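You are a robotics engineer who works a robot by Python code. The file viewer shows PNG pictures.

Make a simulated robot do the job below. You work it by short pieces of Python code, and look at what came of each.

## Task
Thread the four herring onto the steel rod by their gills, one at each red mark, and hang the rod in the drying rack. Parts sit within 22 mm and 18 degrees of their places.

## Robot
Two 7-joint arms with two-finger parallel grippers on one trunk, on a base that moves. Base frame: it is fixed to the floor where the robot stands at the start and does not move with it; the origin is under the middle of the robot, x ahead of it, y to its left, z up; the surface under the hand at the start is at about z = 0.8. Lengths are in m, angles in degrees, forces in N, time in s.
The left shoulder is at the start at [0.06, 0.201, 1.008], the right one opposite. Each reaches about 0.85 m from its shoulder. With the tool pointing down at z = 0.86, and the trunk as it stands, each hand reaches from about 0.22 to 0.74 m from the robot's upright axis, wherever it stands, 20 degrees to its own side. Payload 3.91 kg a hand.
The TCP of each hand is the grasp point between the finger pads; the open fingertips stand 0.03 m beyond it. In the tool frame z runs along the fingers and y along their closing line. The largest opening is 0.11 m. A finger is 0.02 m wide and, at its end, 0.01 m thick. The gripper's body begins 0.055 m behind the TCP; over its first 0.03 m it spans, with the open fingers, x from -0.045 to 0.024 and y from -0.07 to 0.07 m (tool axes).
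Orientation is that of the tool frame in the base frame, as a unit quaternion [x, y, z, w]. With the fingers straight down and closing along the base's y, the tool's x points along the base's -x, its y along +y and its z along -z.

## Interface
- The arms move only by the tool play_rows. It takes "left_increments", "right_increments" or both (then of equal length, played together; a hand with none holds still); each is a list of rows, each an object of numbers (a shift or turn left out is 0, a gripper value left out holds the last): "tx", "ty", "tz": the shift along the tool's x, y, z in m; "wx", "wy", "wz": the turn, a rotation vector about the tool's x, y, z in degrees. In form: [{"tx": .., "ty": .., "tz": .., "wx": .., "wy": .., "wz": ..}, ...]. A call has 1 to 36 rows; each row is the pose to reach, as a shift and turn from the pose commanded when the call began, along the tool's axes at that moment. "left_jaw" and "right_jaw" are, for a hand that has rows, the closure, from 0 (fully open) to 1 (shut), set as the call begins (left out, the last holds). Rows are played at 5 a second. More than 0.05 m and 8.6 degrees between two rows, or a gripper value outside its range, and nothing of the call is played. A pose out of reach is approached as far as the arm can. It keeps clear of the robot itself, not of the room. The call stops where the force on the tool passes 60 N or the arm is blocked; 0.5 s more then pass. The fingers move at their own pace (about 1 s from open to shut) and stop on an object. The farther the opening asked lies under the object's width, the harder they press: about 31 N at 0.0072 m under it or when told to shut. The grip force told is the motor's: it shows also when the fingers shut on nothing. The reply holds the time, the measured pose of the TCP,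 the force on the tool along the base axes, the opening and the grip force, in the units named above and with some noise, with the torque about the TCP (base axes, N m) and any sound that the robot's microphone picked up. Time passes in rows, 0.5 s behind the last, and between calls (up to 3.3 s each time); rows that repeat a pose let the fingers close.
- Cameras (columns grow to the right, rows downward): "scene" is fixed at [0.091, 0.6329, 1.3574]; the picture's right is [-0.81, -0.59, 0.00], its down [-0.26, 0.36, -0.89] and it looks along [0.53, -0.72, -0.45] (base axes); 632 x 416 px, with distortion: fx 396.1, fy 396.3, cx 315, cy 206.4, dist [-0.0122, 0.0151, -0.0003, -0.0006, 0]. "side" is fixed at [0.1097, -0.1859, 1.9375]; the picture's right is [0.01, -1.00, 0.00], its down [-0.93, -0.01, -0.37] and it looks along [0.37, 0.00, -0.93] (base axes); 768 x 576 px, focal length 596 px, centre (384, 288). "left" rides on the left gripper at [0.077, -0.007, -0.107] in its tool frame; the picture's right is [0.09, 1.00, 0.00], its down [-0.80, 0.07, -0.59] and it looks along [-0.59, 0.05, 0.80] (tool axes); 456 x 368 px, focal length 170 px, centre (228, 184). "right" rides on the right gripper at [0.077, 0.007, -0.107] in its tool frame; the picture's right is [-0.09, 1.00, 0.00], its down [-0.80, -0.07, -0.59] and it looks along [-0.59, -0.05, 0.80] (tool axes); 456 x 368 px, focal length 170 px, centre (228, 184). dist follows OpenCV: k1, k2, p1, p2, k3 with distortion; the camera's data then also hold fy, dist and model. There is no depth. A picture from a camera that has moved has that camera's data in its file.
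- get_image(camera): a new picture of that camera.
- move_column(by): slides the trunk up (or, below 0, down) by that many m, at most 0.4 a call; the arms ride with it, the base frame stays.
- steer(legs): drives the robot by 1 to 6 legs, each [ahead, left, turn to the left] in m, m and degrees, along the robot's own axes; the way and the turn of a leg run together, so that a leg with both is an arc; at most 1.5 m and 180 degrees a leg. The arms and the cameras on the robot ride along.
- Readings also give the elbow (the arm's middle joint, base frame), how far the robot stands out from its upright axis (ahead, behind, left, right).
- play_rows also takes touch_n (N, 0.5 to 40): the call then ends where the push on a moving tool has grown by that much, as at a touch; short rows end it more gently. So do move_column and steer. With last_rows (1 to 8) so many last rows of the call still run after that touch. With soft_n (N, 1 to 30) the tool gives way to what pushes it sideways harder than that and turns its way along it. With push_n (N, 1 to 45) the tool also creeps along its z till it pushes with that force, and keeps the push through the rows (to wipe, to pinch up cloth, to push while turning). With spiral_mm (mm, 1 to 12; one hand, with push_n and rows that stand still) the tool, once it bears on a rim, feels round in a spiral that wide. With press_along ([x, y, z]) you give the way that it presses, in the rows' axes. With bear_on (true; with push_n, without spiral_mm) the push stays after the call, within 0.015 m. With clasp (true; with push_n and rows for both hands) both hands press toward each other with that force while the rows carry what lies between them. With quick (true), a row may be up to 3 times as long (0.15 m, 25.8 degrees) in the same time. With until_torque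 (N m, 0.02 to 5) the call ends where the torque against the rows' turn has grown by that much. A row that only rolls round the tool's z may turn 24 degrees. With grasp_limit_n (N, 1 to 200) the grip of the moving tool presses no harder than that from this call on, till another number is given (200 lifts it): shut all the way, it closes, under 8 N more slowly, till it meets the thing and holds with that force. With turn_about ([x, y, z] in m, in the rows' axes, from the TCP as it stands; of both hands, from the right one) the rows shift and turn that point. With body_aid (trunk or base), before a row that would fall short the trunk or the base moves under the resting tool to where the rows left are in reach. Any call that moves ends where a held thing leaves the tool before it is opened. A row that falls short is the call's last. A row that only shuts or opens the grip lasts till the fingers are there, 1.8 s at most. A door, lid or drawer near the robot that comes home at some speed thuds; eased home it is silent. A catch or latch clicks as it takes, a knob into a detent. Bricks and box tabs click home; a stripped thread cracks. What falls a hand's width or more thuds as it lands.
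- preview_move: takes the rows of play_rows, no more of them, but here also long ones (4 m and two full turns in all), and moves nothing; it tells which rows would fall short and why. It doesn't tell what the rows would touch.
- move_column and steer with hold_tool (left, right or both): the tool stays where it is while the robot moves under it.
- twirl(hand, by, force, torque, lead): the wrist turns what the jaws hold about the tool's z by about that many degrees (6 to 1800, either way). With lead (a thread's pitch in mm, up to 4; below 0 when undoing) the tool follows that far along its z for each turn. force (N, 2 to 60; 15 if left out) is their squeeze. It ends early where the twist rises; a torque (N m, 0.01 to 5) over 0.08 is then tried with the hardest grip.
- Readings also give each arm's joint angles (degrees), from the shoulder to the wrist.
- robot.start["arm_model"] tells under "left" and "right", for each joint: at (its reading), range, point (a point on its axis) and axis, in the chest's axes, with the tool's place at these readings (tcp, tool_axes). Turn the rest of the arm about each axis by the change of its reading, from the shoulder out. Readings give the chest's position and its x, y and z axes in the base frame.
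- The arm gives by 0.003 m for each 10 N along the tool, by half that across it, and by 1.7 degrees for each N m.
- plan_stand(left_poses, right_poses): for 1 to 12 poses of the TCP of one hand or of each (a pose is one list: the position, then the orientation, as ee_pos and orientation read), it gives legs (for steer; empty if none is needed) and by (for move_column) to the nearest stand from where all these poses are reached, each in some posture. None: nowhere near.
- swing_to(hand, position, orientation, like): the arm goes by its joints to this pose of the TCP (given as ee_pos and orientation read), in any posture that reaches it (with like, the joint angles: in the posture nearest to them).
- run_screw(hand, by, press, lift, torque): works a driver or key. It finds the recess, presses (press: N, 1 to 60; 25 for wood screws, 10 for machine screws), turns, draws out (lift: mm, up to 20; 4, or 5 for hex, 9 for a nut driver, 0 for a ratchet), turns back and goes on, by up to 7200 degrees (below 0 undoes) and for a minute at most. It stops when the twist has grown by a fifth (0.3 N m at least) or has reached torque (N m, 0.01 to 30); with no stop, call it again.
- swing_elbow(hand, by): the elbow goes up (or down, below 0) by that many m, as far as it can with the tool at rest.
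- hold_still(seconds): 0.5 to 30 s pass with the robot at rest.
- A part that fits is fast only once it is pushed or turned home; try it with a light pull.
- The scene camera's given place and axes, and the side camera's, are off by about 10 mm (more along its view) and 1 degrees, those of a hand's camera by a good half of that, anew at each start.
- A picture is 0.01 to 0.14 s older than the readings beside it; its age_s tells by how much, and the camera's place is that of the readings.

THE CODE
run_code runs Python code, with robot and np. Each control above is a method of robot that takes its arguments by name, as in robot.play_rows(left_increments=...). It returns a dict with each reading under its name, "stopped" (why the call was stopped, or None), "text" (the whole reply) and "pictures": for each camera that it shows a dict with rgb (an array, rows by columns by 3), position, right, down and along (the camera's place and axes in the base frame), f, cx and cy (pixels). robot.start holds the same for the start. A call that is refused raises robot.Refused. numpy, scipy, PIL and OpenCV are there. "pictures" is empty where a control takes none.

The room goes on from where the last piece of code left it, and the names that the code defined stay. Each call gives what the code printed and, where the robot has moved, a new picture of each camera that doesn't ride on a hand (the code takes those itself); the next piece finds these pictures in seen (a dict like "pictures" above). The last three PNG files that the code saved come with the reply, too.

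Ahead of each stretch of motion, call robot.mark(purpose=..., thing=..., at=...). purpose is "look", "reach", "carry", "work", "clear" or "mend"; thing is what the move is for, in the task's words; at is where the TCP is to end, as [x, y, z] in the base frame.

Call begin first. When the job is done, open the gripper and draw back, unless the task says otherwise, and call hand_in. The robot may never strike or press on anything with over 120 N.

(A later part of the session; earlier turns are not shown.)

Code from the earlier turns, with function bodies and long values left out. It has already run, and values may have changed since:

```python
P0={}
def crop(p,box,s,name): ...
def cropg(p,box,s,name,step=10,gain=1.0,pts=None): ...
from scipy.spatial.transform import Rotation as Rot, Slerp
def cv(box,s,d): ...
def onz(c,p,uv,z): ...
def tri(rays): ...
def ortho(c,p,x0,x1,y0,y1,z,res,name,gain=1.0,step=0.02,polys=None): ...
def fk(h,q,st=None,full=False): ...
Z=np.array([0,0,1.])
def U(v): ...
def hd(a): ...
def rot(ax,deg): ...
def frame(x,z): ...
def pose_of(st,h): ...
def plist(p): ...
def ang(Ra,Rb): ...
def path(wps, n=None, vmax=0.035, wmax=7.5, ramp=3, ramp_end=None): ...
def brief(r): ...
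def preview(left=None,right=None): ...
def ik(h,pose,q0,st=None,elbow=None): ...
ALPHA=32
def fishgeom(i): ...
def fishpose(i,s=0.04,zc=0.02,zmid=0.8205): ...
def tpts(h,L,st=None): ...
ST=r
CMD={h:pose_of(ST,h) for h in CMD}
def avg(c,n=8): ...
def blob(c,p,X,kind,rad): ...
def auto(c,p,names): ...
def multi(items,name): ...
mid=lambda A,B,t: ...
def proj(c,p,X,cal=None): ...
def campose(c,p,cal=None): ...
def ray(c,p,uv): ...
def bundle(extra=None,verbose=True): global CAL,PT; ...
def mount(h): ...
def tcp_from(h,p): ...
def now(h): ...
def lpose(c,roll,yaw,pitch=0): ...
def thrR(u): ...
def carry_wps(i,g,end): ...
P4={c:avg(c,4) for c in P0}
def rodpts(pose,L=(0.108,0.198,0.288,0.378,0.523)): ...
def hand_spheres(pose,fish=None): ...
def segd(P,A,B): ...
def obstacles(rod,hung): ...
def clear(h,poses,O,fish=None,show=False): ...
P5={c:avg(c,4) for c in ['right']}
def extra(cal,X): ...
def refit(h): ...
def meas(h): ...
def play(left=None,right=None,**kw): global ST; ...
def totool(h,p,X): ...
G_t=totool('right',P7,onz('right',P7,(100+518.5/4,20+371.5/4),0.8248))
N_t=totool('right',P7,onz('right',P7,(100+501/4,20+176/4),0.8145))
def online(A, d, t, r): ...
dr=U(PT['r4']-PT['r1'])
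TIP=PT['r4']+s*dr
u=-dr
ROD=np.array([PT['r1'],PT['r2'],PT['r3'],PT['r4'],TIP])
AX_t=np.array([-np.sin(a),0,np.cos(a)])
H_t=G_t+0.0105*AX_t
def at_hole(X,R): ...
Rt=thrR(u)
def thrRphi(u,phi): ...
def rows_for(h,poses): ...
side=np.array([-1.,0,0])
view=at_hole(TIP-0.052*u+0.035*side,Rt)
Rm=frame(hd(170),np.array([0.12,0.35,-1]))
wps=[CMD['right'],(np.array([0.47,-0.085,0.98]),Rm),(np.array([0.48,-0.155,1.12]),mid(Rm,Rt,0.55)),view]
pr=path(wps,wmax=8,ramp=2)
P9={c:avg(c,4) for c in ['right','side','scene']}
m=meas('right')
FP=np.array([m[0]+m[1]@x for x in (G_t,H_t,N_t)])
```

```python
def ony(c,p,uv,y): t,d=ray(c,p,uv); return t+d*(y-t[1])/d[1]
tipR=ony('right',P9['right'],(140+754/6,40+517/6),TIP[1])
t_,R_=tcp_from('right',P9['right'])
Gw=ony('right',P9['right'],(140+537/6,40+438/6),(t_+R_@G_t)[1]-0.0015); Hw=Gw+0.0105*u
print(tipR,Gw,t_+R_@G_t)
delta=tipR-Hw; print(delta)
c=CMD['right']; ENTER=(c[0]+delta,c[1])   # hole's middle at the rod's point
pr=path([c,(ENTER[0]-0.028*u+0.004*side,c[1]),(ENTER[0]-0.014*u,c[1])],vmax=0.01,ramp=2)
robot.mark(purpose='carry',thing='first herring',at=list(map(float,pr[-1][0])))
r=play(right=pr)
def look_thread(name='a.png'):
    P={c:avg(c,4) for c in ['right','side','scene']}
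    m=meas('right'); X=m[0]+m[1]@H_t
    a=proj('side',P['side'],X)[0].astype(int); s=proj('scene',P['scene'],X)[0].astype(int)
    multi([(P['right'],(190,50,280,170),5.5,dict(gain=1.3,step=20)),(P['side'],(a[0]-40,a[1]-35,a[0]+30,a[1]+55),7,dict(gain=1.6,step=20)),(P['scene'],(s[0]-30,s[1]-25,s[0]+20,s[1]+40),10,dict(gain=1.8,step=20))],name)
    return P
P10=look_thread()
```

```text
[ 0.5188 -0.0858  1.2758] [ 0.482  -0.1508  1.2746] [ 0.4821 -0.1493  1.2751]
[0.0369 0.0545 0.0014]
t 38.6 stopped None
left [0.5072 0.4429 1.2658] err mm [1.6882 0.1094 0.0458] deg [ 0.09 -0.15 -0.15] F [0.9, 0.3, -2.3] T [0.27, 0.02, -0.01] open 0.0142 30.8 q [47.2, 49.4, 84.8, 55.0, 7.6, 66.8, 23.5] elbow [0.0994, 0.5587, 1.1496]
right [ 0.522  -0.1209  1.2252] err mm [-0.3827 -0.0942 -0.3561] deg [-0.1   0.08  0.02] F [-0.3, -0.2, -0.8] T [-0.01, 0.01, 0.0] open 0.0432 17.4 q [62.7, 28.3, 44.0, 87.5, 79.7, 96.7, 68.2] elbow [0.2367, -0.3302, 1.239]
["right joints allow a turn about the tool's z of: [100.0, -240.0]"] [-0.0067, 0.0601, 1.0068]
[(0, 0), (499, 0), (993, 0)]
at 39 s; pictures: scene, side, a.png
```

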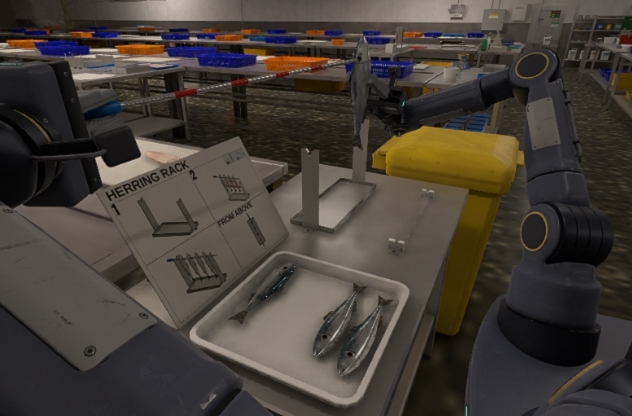

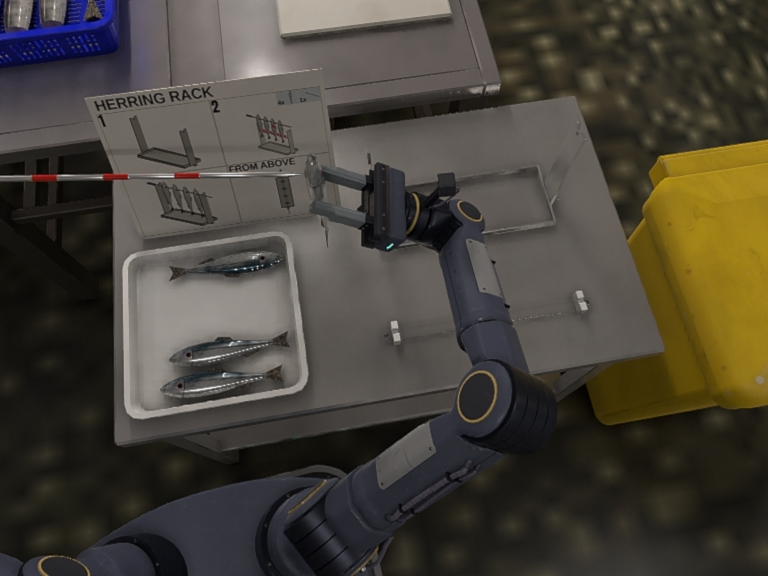

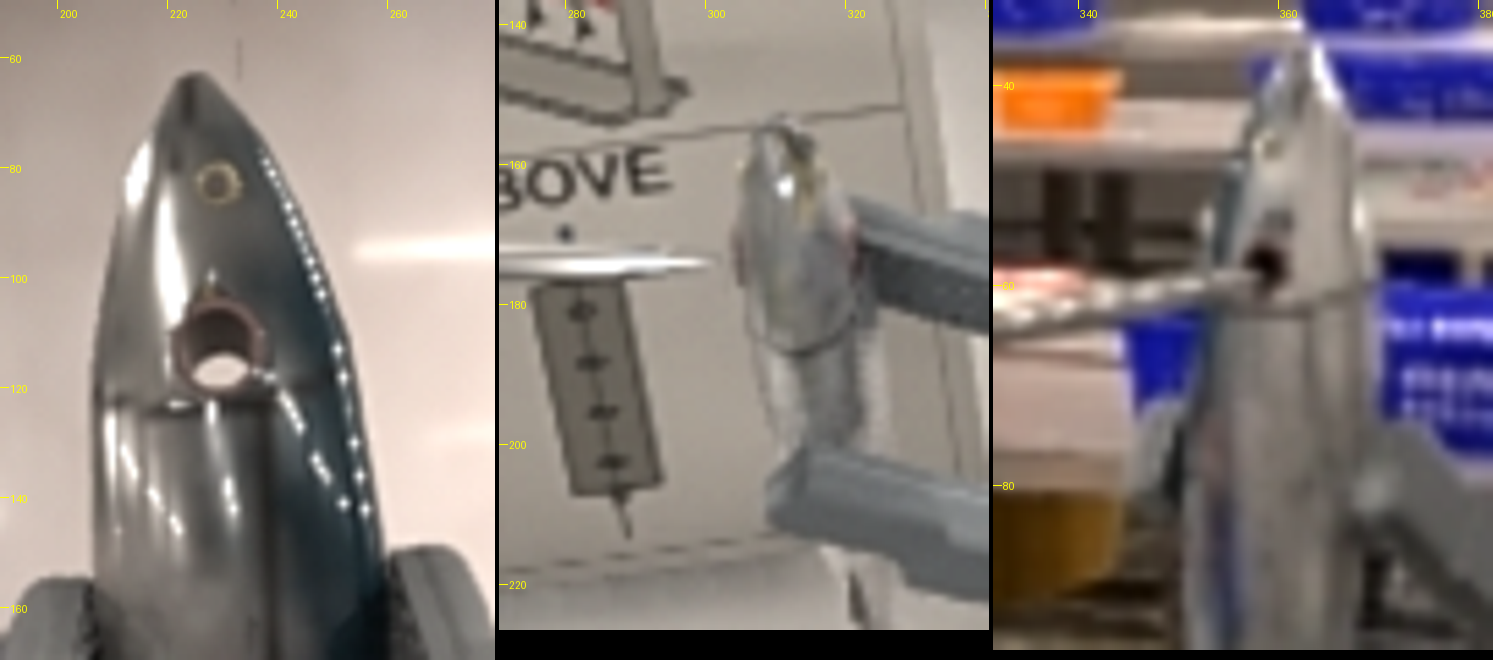

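```python
c=CMD['right']; corr=np.array([-0.0015,0,0])
pr=path([c,(c[0]+corr+0.008*u,c[1]),(c[0]+corr+0.065*u,c[1])],vmax=0.005,ramp=1)
robot.mark(purpose='work',thing='first herring onto the steel rod',at=list(map(float,c[0]+0.43*u)))
r=play(right=pr,touch_n=4)
P11=look_thread()
cropg(P11['right'],(100,0,360,240),4,'b.png',step=20)
```

```text
t 42.0 stopped None
left [0.5072 0.4431 1.2658] err mm [1.6882 0.3094 0.0458] deg [ 0.09 -0.15 -0.15] F [-1.3, 0.4, -1.0] T [0.28, 0.05, -0.01] open 0.0142 31.0 q [47.2, 49.4, 84.8, 55.0, 7.6, 66.8, 23.5] elbow [0.0994, 0.5587, 1.1496]
right [ 0.52   -0.0559  1.2231] err mm [ 0.1168  0.0571 -1.2979] deg [-0.11  0.08  0.03] F [-0.1, 0.2, -1.6] T [0.0, 0.02, -0.01] open 0.0432 17.5 q [56.5, 28.2, 45.3, 93.1, 81.7, 88.9, 61.8] elbow [0.2451, -0.3153, 1.243]
["right joints allow a turn about the tool's z of: [110.0, -230.0]"] [-0.0067, 0.0603, 1.0068]
[(0, 0), (499, 0), (993, 0)]
at 42 s; pictures: scene, side, a.png, b.png
```

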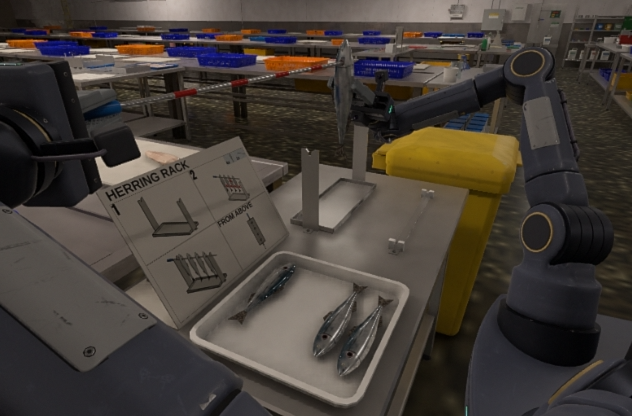

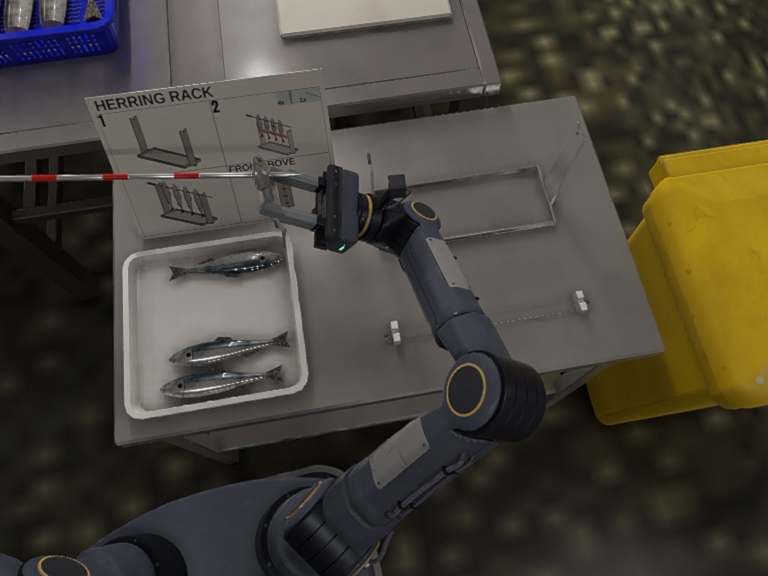

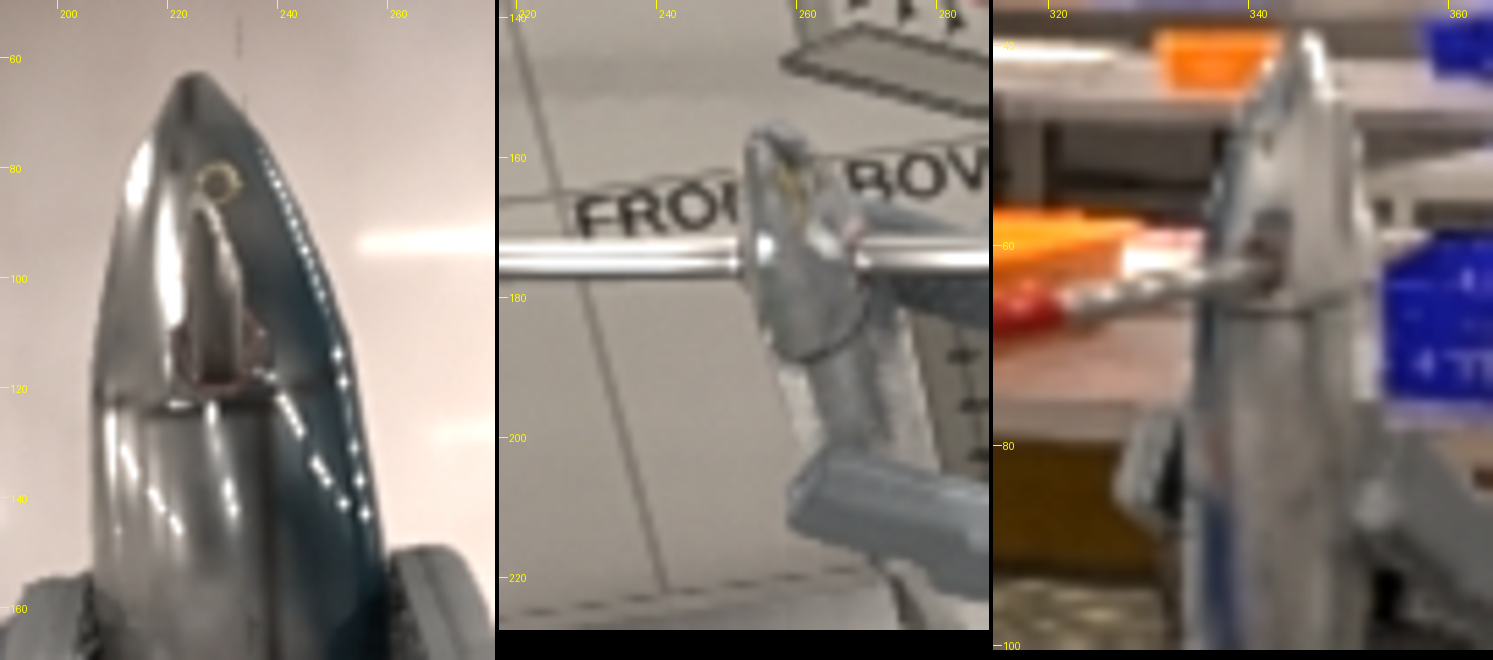

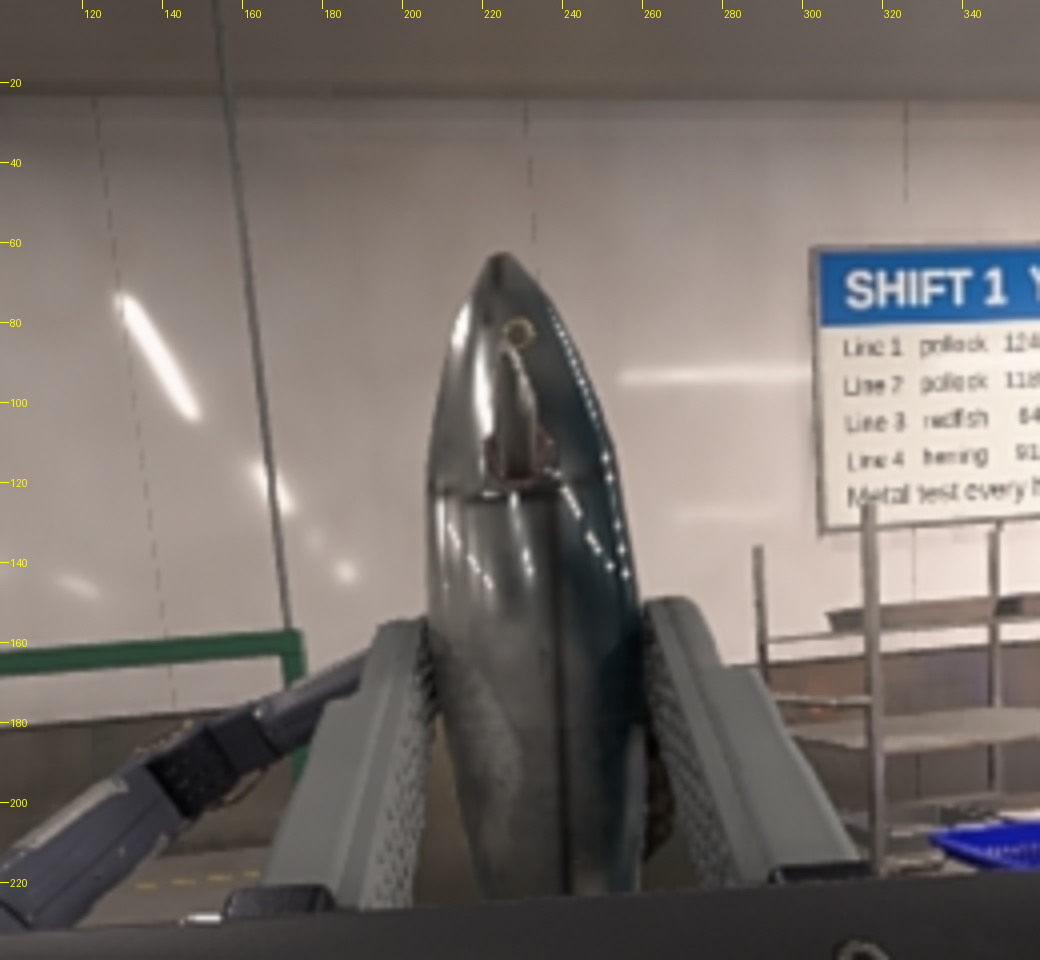

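```python
s,e=online(ROD[0],dr,*ray('side',P11['side'],(260.4,174.6))); print(s,e)
c=CMD['right']; corr=np.array([-0.0007,0,-0.001])
end=(c[0]+corr+s*u-0.001*Z,c[1])
pr=path([c,(c[0]+corr+0.04*u,c[1]),end],vmax=0.016,ramp=3); print(len(pr)); clear('right',pr,obstacles(ROD,0)); preview(right=pr)
robot.mark(purpose='work',thing='first herring along the rod to its red mark',at=list(map(float,end[0])))
r=play(right=pr)
def look_all(name='a.png'):
    P={c:avg(c,4) for c in P0}
    multi([(P['right'],(150,0,310,220),3,dict(gain=1.3,step=20)),(P['left'],(150,0,456,220),3,dict(step=20)),(P['scene'],(70,20,420,280),2.4,dict(gain=1.8,step=20)),(P['side'],(0,120,320,280),2,dict(gain=1.6,step=20))],name)
    return P
P12=look_all()
```

```text
0.36337994011731384 0.00074258236964511
26
{'rod': (0.021, 8)}
every row is in reach
t 48.2 stopped None
left [0.5061 0.4443 1.2657] err mm [ 0.5882  1.5094 -0.0542] deg [ 0.09 -0.15 -0.15] F [0.4, 0.3, -1.9] T [0.28, 0.04, -0.01] open 0.0142 30.4 q [47.3, 49.3, 84.8, 55.1, 7.7, 66.7, 23.5] elbow [0.0994, 0.5587, 1.1496]
right [0.5167 0.3075 1.2149] err mm [ 2.0143  0.1154 -1.1514] deg [-0.14  0.03 -0.04] F [-0.4, 0.4, -0.6] T [-0.03, -0.02, -0.01] open 0.0432 17.3 q [8.3, 54.5, 47.1, 81.4, 95.9, 49.3, 32.1] elbow [0.3921, -0.1526, 1.1811]
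["right joints allow a turn about the tool's z of: [140.0, -200.0]"] [-0.0063, 0.0617, 1.0067]
[(0, 0), (484, 0), (0, 664), (844, 664)]
at 48 s; pictures: scene, side, a.png
```

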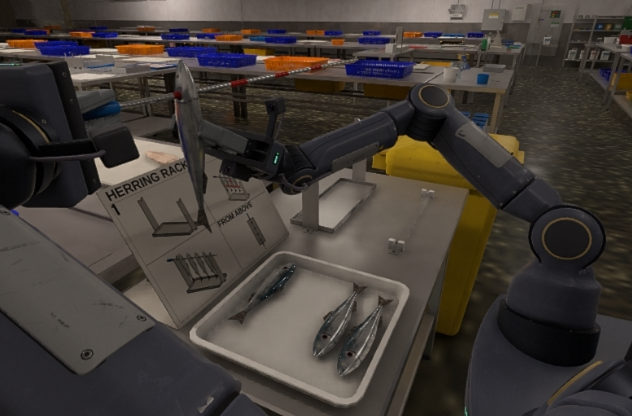

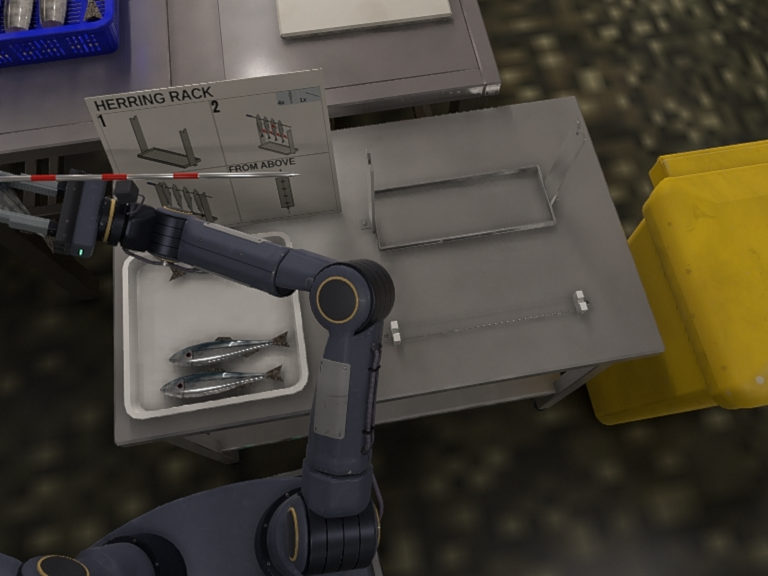

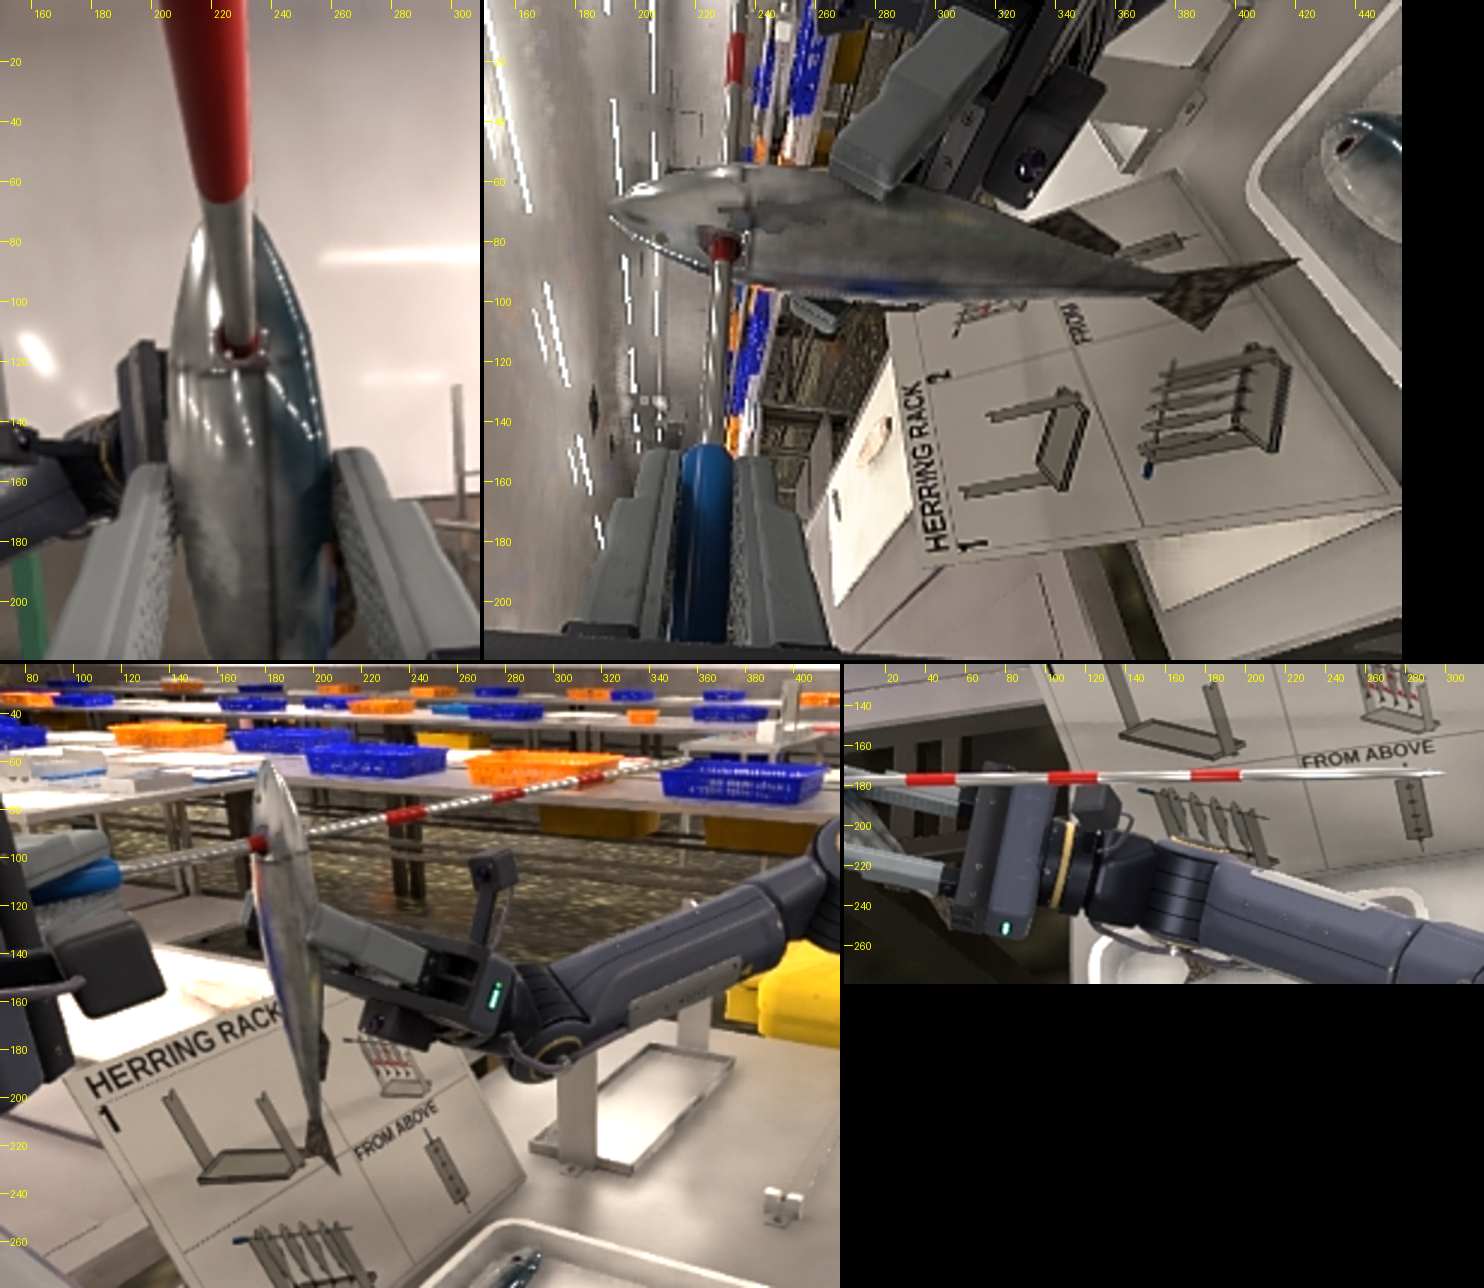

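```python
g=fishpose(4,s=0.040,zc=0.024,zmid=0.8148)
c=CMD['right']; pre=(g[0]+0.055*Z+np.array([-0.004,0,0]),g[1])
Rm=frame(hd(170),np.array([0.12,0.35,-1]))
wps=[c,(c[0]-0.05*u-0.02*Z,c[1]),(np.array([0.52,0.17,1.07]),mid(Rm,c[1],0.55)),(np.array([0.54,0.12,0.96]),Rm),pre]
pr=[c]+path(wps,wmax=8.3,ramp=2); print(len(pr)); clear('right',pr[3:],obstacles(ROD,1)); r=preview(right=pr[:36])
if len(pr)<=36 and r['text'].startswith('every'):
    robot.mark(purpose='reach',thing='second herring',at=list(map(float,g[0])))
    r=play(right=pr,right_jaw=0.49)
    P13=look_all()
    cropg(P13['right'],(60,0,400,240),4,'b.png',step=20,gain=1.3)
```

```text
36
{'rod': (0.041, 12), 'sheet0.00': (0.073, 32), 'sheet0.25': (0.075, 32), 'sheet0.50': (0.079, 32), 'fish0': (0.037, 0)}
every row is in reach
t 56.3 stopped None
left [0.5061 0.4445 1.2654] err mm [ 0.5882  1.7094 -0.3542] deg [ 0.53 -0.18  0.03] F [-0.1, 0.7, -2.9] T [0.39, 0.01, 0.02] open 0.0142 30.8 q [47.3, 49.2, 84.8, 55.1, 7.5, 66.8, 23.5] elbow [0.1003, 0.5572, 1.1469]
right [0.5961 0.1064 0.8884] err mm [-0.0616  0.3759 -1.7532] deg [-0.28  0.1   0.03] F [0.2, 0.4, -0.4] T [-0.03, -0.07, -0.02] open 0.0562 0.0 q [-19.5, 66.1, 2.5, 52.8, -47.8, 90.4, -49.2] elbow [0.3711, 0.0018, 1.1703]
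["right joints allow a turn about the tool's z of: [260.0, -130.0]"] [-0.0062, 0.0621, 1.0067]
[(0, 0), (484, 0), (0, 664), (844, 664)]
at 56 s; pictures: scene, side, a.png, b.png
```

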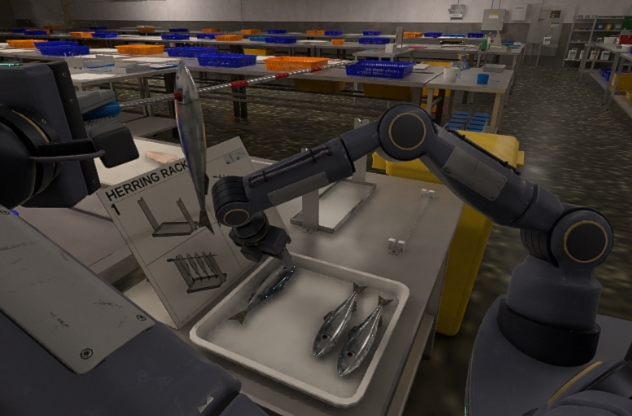

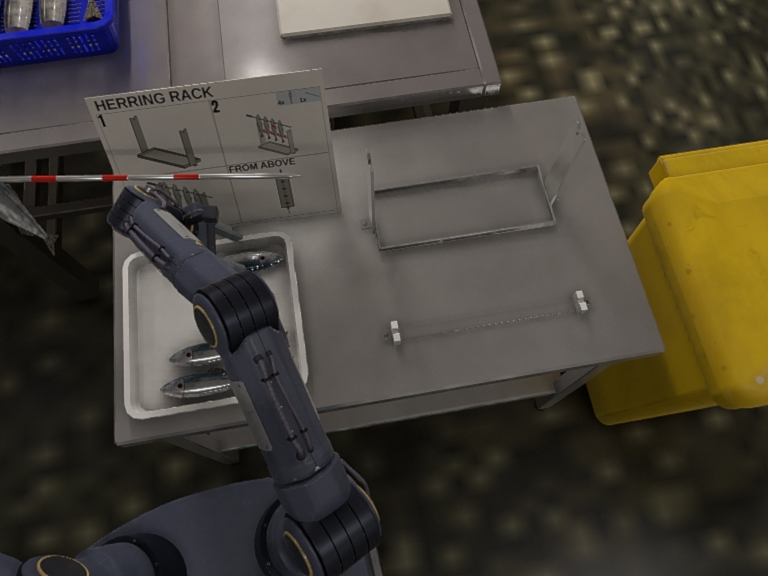

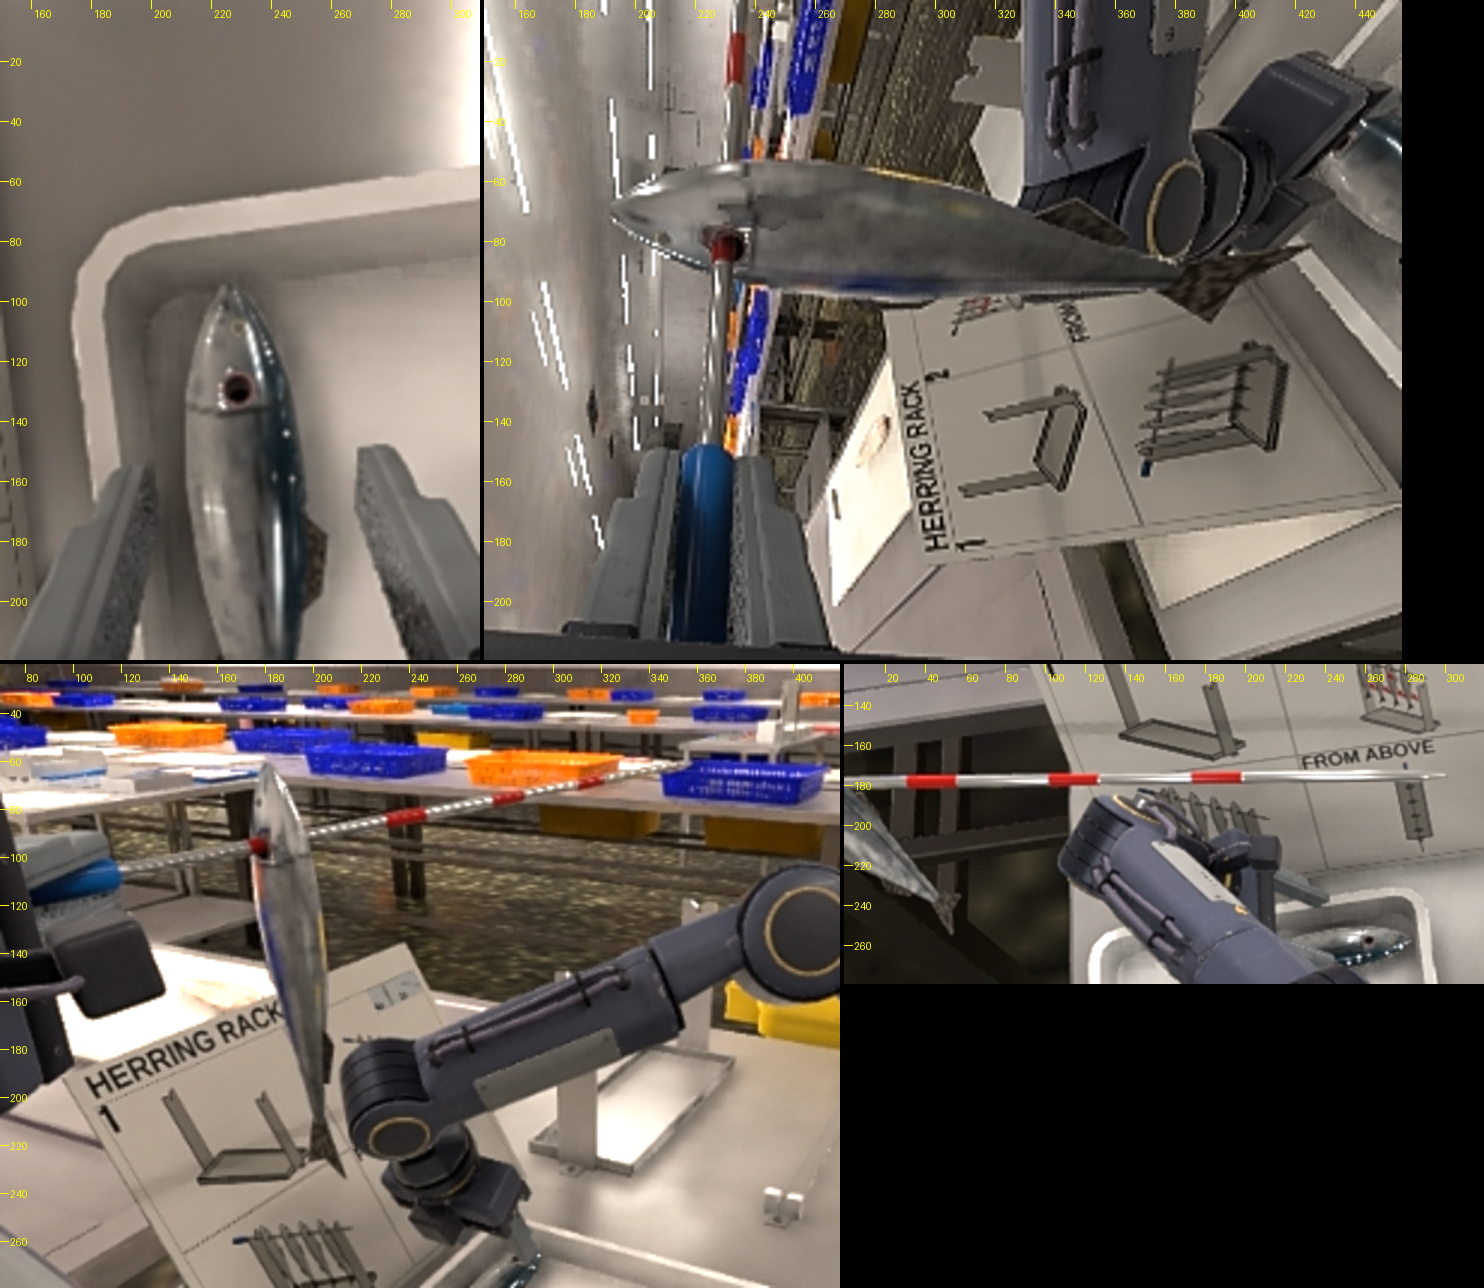

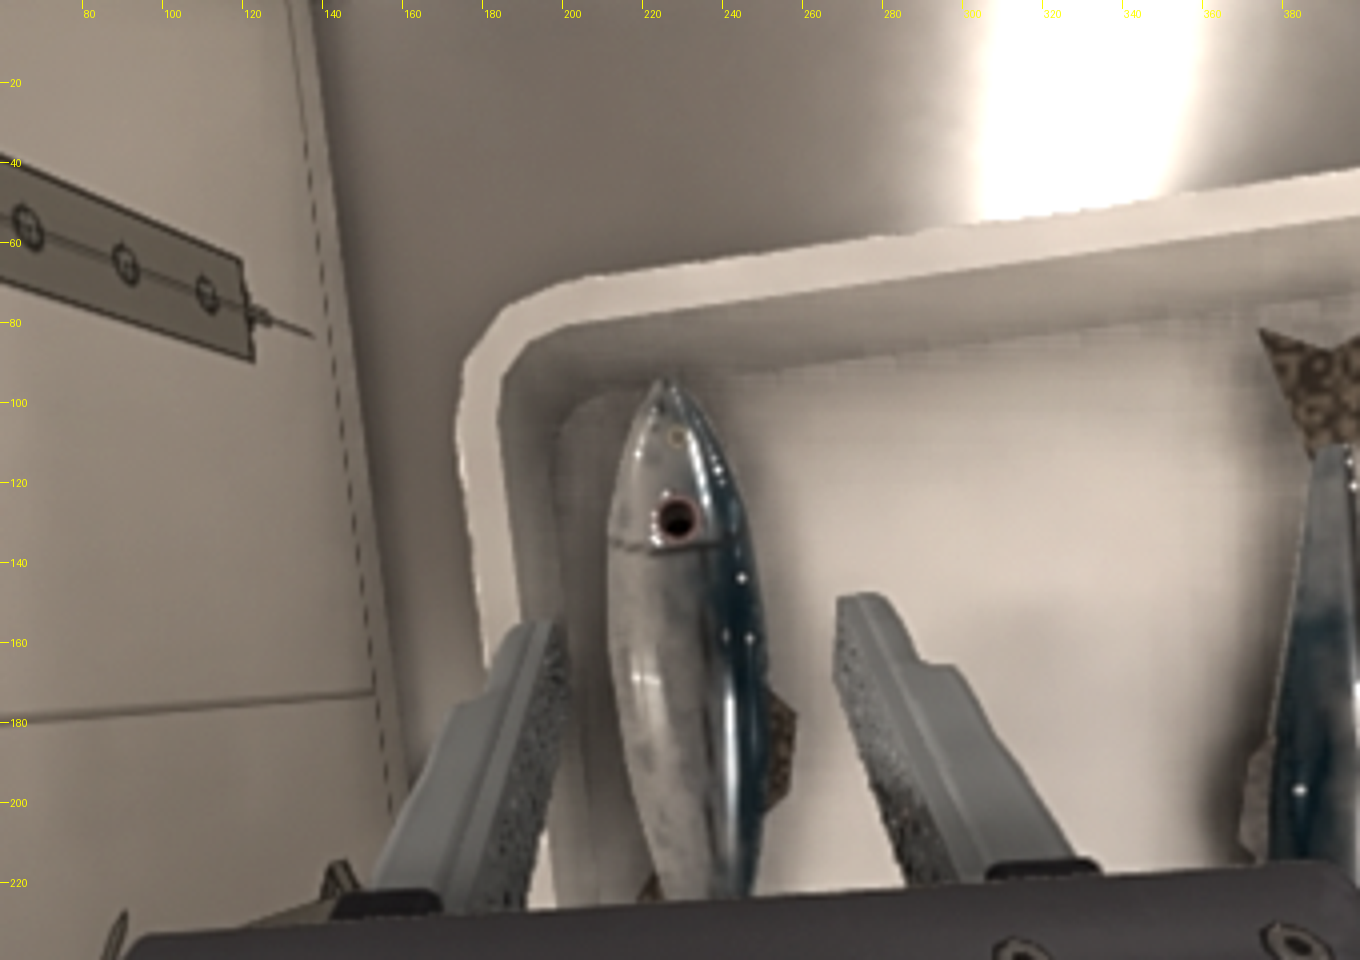

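```python
p=P13['right']; g4=onz('right',p,(60+677.5/4,518/4),0.8252); print(g4,PT['g4'])
_,h4=fishgeom(4); w4=np.cross(Z,h4); print(w4)
f=lambda X:(round(float((X-g4)@h4),4),round(float((X-g4)@w4),4))
for z in (0.835,0.84,0.845):
    print(z,[f(onz('right',p,(60+a_/4,b_/4),z)) for a_,b_ in [(499,420),(521,610),(553,880)]],[f(onz('right',P5['right'],(a_/3.3,b_/3.3),z)) for a_,b_ in [(415,100),(410,400),(402,750)]])
print('floor edge',[f(onz('right',p,(60+a_/4,b_/4),0.804)) for a_,b_ in [(556,440),(570,620),(597,880)]])
print('belly',[f(onz('right',p,(60+a_/4,b_/4),0.8148)) for a_,b_ in [(608,550),(609,630),(615,700),(627,780)]])
print('back',[f(onz('right',p,(60+a_/4,b_/4),0.8148)) for a_,b_ in [(750,540),(764,620),(769,690),(767,780)]])
m=tcp_from('right',p); print('tcp',f(m[0]),m[0],'cmd',f(CMD['right'][0]),CMD['right'][0],'y axis',m[1][:,1],CMD['right'][1][:,1])
for a_,b_ in [(557,622),(837,598)]:
    X=onz('right',p,(60+a_/4,b_/4),(m[0]+m[1]@[0.01,0,0.03])[2]); print('finger',f(X))
```

```text
[0.6084 0.0539 0.8252] [0.6081 0.0539 0.8244]
[ 0.9887  0.15   -0.    ]
0.835 [(0.0257, 0.0424), (-0.0215, 0.0415), (-0.0925, 0.04)] [(0.0198, 0.0393), (-0.0628, 0.0374), (-0.1707, 0.0358)]
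0.84 [(0.0237, 0.0411), (-0.0221, 0.0402), (-0.0911, 0.0387)] [(0.0164, 0.0358), (-0.0638, 0.0341), (-0.1685, 0.0324)]
0.845 [(0.0218, 0.0398), (-0.0227, 0.0389), (-0.0896, 0.0375)] [(0.0129, 0.0324), (-0.0648, 0.0307), (-0.1663, 0.0291)]
floor edge [(0.0303, 0.0343), (-0.0222, 0.035), (-0.1025, 0.034)]
belly [(-0.0047, 0.0204), (-0.0269, 0.0221), (-0.0469, 0.0221), (-0.0703, 0.0206)]
back [(-0.0054, -0.0194), (-0.0278, -0.0218), (-0.0475, -0.0219), (-0.0732, -0.0196)]
tcp (-0.0525, -0.0049) [0.5957 0.105  0.8897] cmd (-0.0533, -0.0044) [0.5961 0.1059 0.89  ] y axis [-0.9883 -0.1527  0.0029] [-0.9887 -0.15    0.0004]
finger (-0.0285, 0.0253)
finger (-0.0284, -0.0317)
at 56 s; pictures: none, as the robot has not moved
```

```python
def gpose(gw,h,woff=0.0,z=0.8358,s=0.040):
    a=np.radians(ALPHA); R=frame(np.cos(a)*h+np.sin(a)*Z,np.sin(a)*h-np.cos(a)*Z)
    p=gw-s*h+woff*np.cross(Z,h)-0.024*R[:,2]; p[2]=z; return (p,R)
g=gpose(g4,h4,-0.0068)
pr=path([CMD['right'],gpose(g4,h4,-0.005,0.847),g],vmax=0.006,ramp=1,ramp_end=2)
robot.mark(purpose='reach',thing='second herring',at=list(map(float,g[0])))
r=play(right=pr,touch_n=3)
if meas('right')[0][2]<0.838:
    r=play(right=[CMD['right']],right_jaw=1.0,grasp_limit_n=18)
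P14=avg('right',3); cropg(P14,(100,20,380,240),4,'a.png',step=20,gain=1.3)
```

```text
t 59.2 stopped None
left [0.5061 0.4445 1.2654] err mm [ 0.5882  1.7094 -0.3542] deg [ 0.53 -0.18  0.03] F [-0.1, 0.1, -3.0] T [0.44, -0.01, 0.01] open 0.0142 30.9 q [47.5, 49.4, 84.8, 55.4, 7.6, 66.7, 23.3] elbow [0.1011, 0.5591, 1.1505]
right [0.5939 0.1034 0.836 ] err mm [ 0.1488 -1.6139  0.2   ] deg [-0.13  0.16  0.19] F [0.4, 1.0, -0.3] T [0.02, 0.02, -0.02] open 0.0562 0.1 q [-17.3, 70.1, 3.6, 55.2, -50.0, 85.3, -45.3] elbow [0.3805, 0.0066, 1.1499]
["right joints allow a turn about the tool's z of: [250.0, -130.0]"] [-0.0052, 0.062, 1.0095]
t 60.3 stopped None
left [0.5062 0.4444 1.2654] err mm [ 0.6882  1.6094 -0.3542] deg [ 0.53 -0.18  0.03] F [0.3, -0.7, -2.7] T [0.4, 0.04, 0.0] open 0.0142 31.1 q [47.5, 49.4, 84.8, 55.4, 7.6, 66.7, 23.3] elbow [0.1011, 0.5591, 1.1505]
right [0.5932 0.1053 0.8367] err mm [-0.5882  0.6008  0.9509] deg [-0.15 -0.12  0.1 ] F [0.5, 0.2, 0.0] T [0.03, -0.02, -0.01] open 0.0437 16.1 q [-17.4, 70.3, 3.6, 54.9, -49.9, 85.4, -45.3] elbow [0.3815, 0.0098, 1.1456]
['left_mean force: [0.07, 0.05, -2.77]', 'right_mean force: [-0.03, 0.01, 0.11]', "right joints allow a turn about the tool's z of: [250.0, -130.0]"] [-0.0051, 0.062, 1.0095]
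at 60 s; pictures: scene, side, a.png
```

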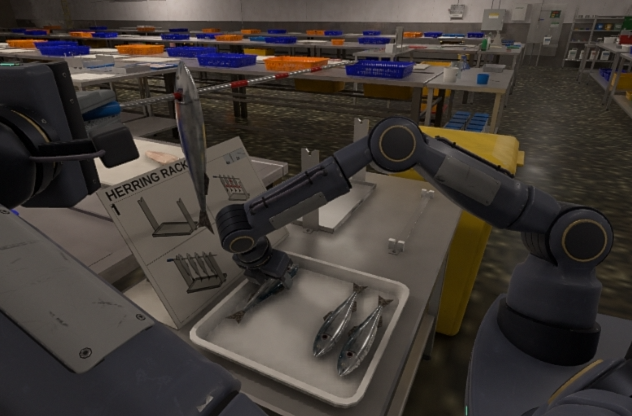

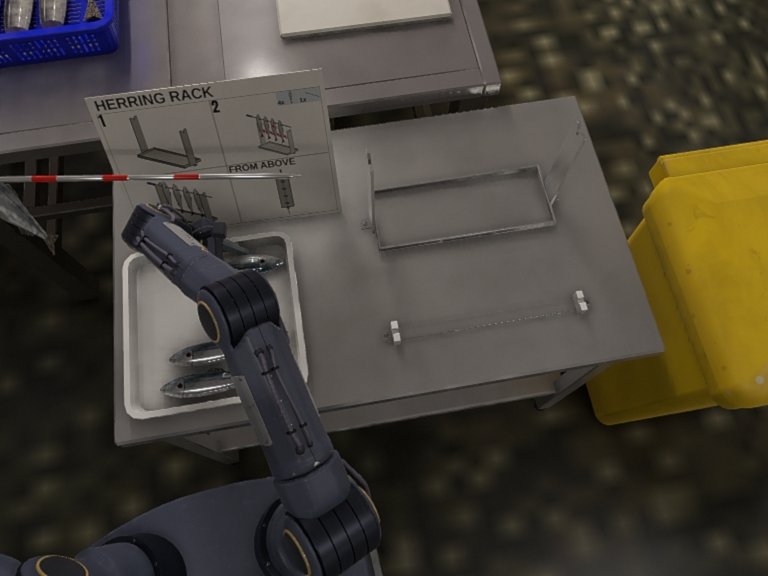

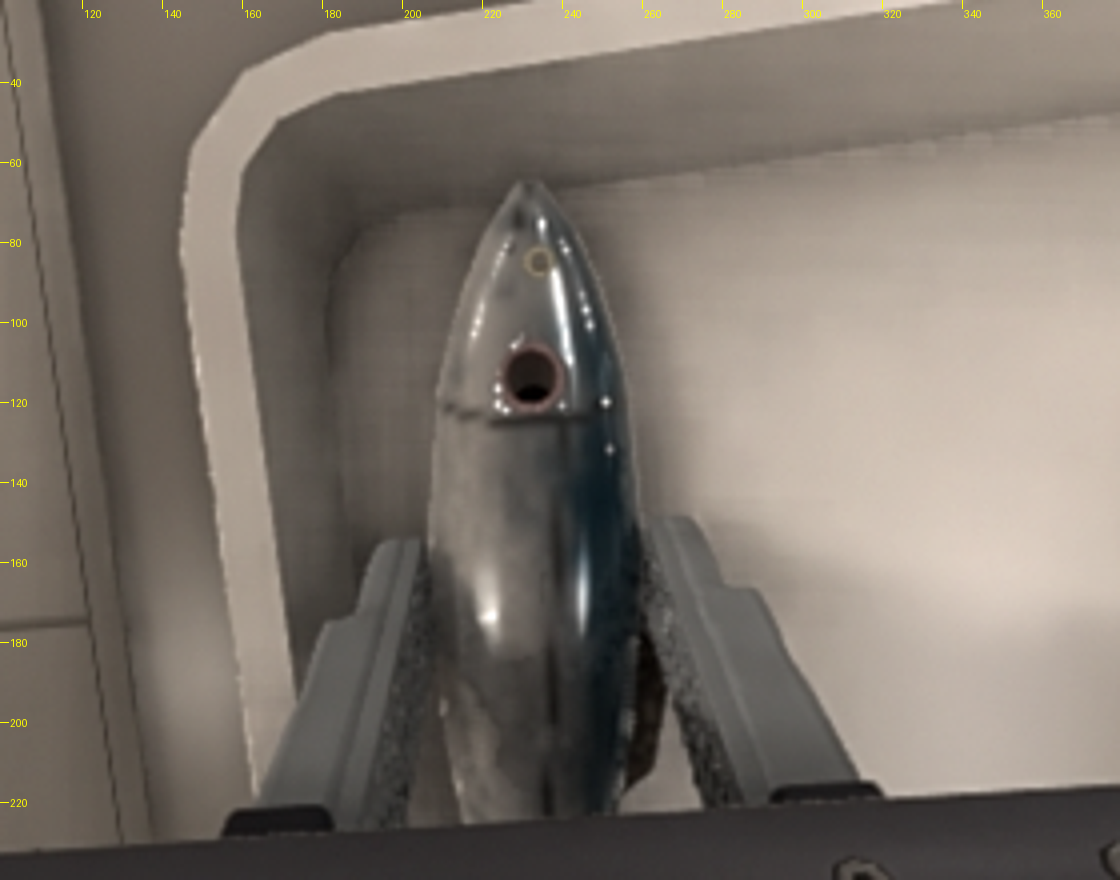

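```python
def redc(c,p,X,hw=3.5):
    # centre of a red mark near the projection of X
    uv=proj(c,p,X)[0]; e=proj(c,p,np.array([X-0.02*dr,X+0.02*dr])); t=U(e[1]-e[0]); L=np.linalg.norm(e[1]-e[0])/2
    a=p['rgb'].astype(float); H,W=a.shape[:2]; yy,xx=np.mgrid[:H,:W]+.5
    red=np.clip(a[...,0]-2.6*a[...,1]+1.6*a[...,2],0,None)*(a[...,0]>1.5*a[...,2])*(a[...,0]>1.5*a[...,1])
    for it in range(4):
        m=(abs((xx-uv[0])*t[0]+(yy-uv[1])*t[1])<L)&(abs(-(xx-uv[0])*t[1]+(yy-uv[1])*t[0])<(8 if it==0 else hw+1))
        w=red*m; w=np.clip(w-0.3*w.max(),0,0.4*w.max()); uv=np.array([(w*xx).sum(),(w*yy).sum()])/w.sum()
    return uv
def rod_now(P,idx):
    global ROD,dr,u,TIP
    Q=[tri([ray(c,P[c],redc(c,P[c],ROD[i])) for c in ('side','scene')])-BIAS[i] for i in idx]
    hand=np.array(ST['left_ee_pos'])+HOFF
    ls=np.array([0]+[0.108+0.09*i for i in idx]); A=np.polyfit(ls,np.array([hand]+Q),1)
    dr=U(A[0]); u=-dr; c=Q[-1]*0.5+0.5*(A[1]+A[0]*ls[-1])
    ROD=np.array([c+dr*(l-ls[-1]) for l in (0.109,0.1985,0.288,0.378,0.523)]); TIP=ROD[-1]
    print('marks',np.array(Q),'dir',dr,'tip',TIP)
ROD0=ROD.copy(); HOFF=ROD0[0]-0.108*dr-np.array([0.5062,0.4426,1.2655])
BIAS={i:tri([ray(c,P4[c],redc(c,P4[c],ROD0[i])) for c in ('side','scene')])-ROD0[i] for i in (1,2,3)}; print(BIAS)
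P15={c:avg(c,4) for c in ('side','scene')}; rod_now(P15,[1,2,3])
def hole_tool(p,uv):
    t,R=tcp_from('right',p); G=R.T@(onz('right',p,uv,0.8262+t[2]-CMD['right'][0][2])-t); return G+0.0105*AX_t
H_t=hole_tool(P14,(100+532.5/4,20+376/4)); print(H_t)
Rt=thrR(u); end=at_hole(TIP-0.023*u,Rt)
c=CMD['right']; Rm=frame(hd(170),np.array([0.0,0.35,-1]))
wps=[c,(c[0]+np.array([-0.008,-0.003,0.055]),rot(Z,-8)@c[1]),(np.array([0.48,-0.085,0.98]),Rm),(np.array([0.495,-0.16,1.13]),mid(Rm,Rt,0.6)),(end[0]-0.02*u-0.006*Z,mid(Rm,Rt,0.97)),end]
pr=path(wps,wmax=8.4,ramp=2); print(len(pr)); clear('right',pr,obstacles(ROD,1),fish=True); r=preview(right=pr[-36:])
```

```text
{1: array([ 0.0005, -0.0002,  0.    ]), 2: array([-0.0002,  0.0004,  0.0003]), 3: array([-0.0002, -0.0006,  0.0003])}
marks [[0.5136 0.2392 1.2689]
 [0.5149 0.1495 1.2699]
 [0.5165 0.0596 1.2704]] dir [ 0.0126 -0.9999  0.0087] tip [ 0.5182 -0.0855  1.2717]
[0.0326 0.0001 0.044 ]
32
{'rod': (0.003, 31), 'postL': (0.057, 17), 'sheet0.00': (0.05, 0), 'sheet0.25': (0.056, 0), 'sheet0.50': (0.08, 0), 'fish0': (0.059, 2)}
every row is in reach
at 60 s; pictures: scene, side
```

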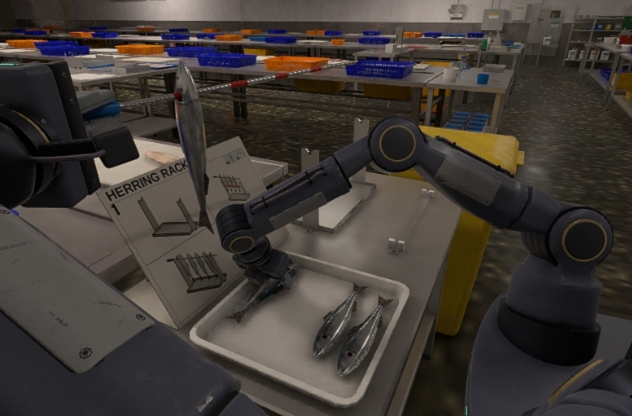

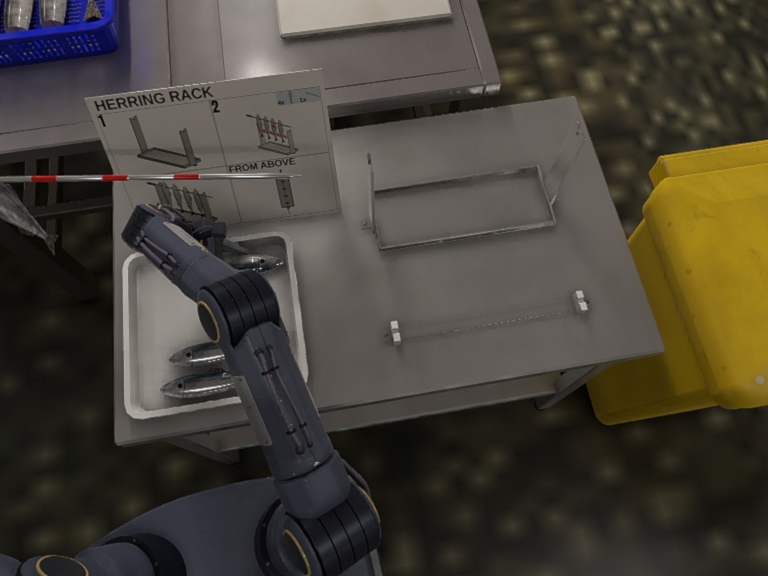

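```python
def hole_tool(p,uv):
    t,R=tcp_from('right',p); o,d=ray('right',p,uv); o=R.T@(o-t); d=R.T@d
    G=o+d*((G_t-o)@AX_t-0.001)/(d@AX_t); return G+0.0105*AX_t
H_t=hole_tool(P14,(100+532.5/4,20+376/4)); print(H_t)
end=at_hole(TIP-0.022*u,Rt)
wps=[c,(c[0]+np.array([-0.008,-0.003,0.055]),rot(Z,-6)@c[1]),(np.array([0.475,-0.085,0.98]),Rm),(np.array([0.49,-0.16,1.13]),mid(Rm,Rt,0.6)),(end[0]-0.022*u-0.008*Z,mid(Rm,Rt,0.97)),end]
pr=path(wps,n=35,wmax=8.4,ramp=3,ramp_end=4); clear('right',pr,obstacles(ROD,1),fish=True)
robot.mark(purpose='carry',thing='second herring',at=list(map(float,end[0])))
r=play(right=pr)
P16=look_thread(); rod_now(P16,[1,2,3])
m=meas('right'); print('hole - tip',(m[0]+m[1]@H_t-TIP)*1000)
```

```text
[0.0324 0.0001 0.0448]
{'rod': (0.003, 34), 'postL': (0.062, 18), 'sheet0.00': (0.048, 0), 'sheet0.25': (0.055, 0), 'sheet0.50': (0.08, 1), 'fish0': (0.056, 2)}
t 68.4 stopped None
left [0.5065 0.442  1.2647] err mm [ 0.9882 -0.7906 -1.0542] deg [ 0.43 -0.13 -0.07] F [-0.3, -0.1, -2.8] T [0.42, 0.02, -0.01] open 0.0142 31.0 q [47.3, 49.4, 84.7, 55.0, 7.5, 66.8, 23.4] elbow [0.1007, 0.5569, 1.1476]
right [ 0.5179 -0.1282  1.2219] err mm [-0.7079  0.543   1.0075] deg [0.18 0.   0.11] F [-0.3, 0.3, -0.5] T [-0.04, -0.02, 0.02] open 0.0438 16.2 q [65.4, 29.3, 46.4, 88.2, 78.5, 97.1, 68.0] elbow [0.2308, -0.3364, 1.2334]
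["right joints allow a turn about the tool's z of: [100.0, -240.0]"] [-0.0063, 0.0612, 1.0072]
[(0, 0), (499, 0), (993, 0)]
marks [[0.5137 0.2379 1.2689]
 [0.5152 0.148  1.2697]
 [0.5168 0.0583 1.27  ]] dir [ 0.0127 -0.9999  0.0096] tip [ 0.5185 -0.0867  1.2716]
hole - tip [ -0.8813 -20.1982   1.1246]
at 68 s; pictures: scene, side, a.png
```

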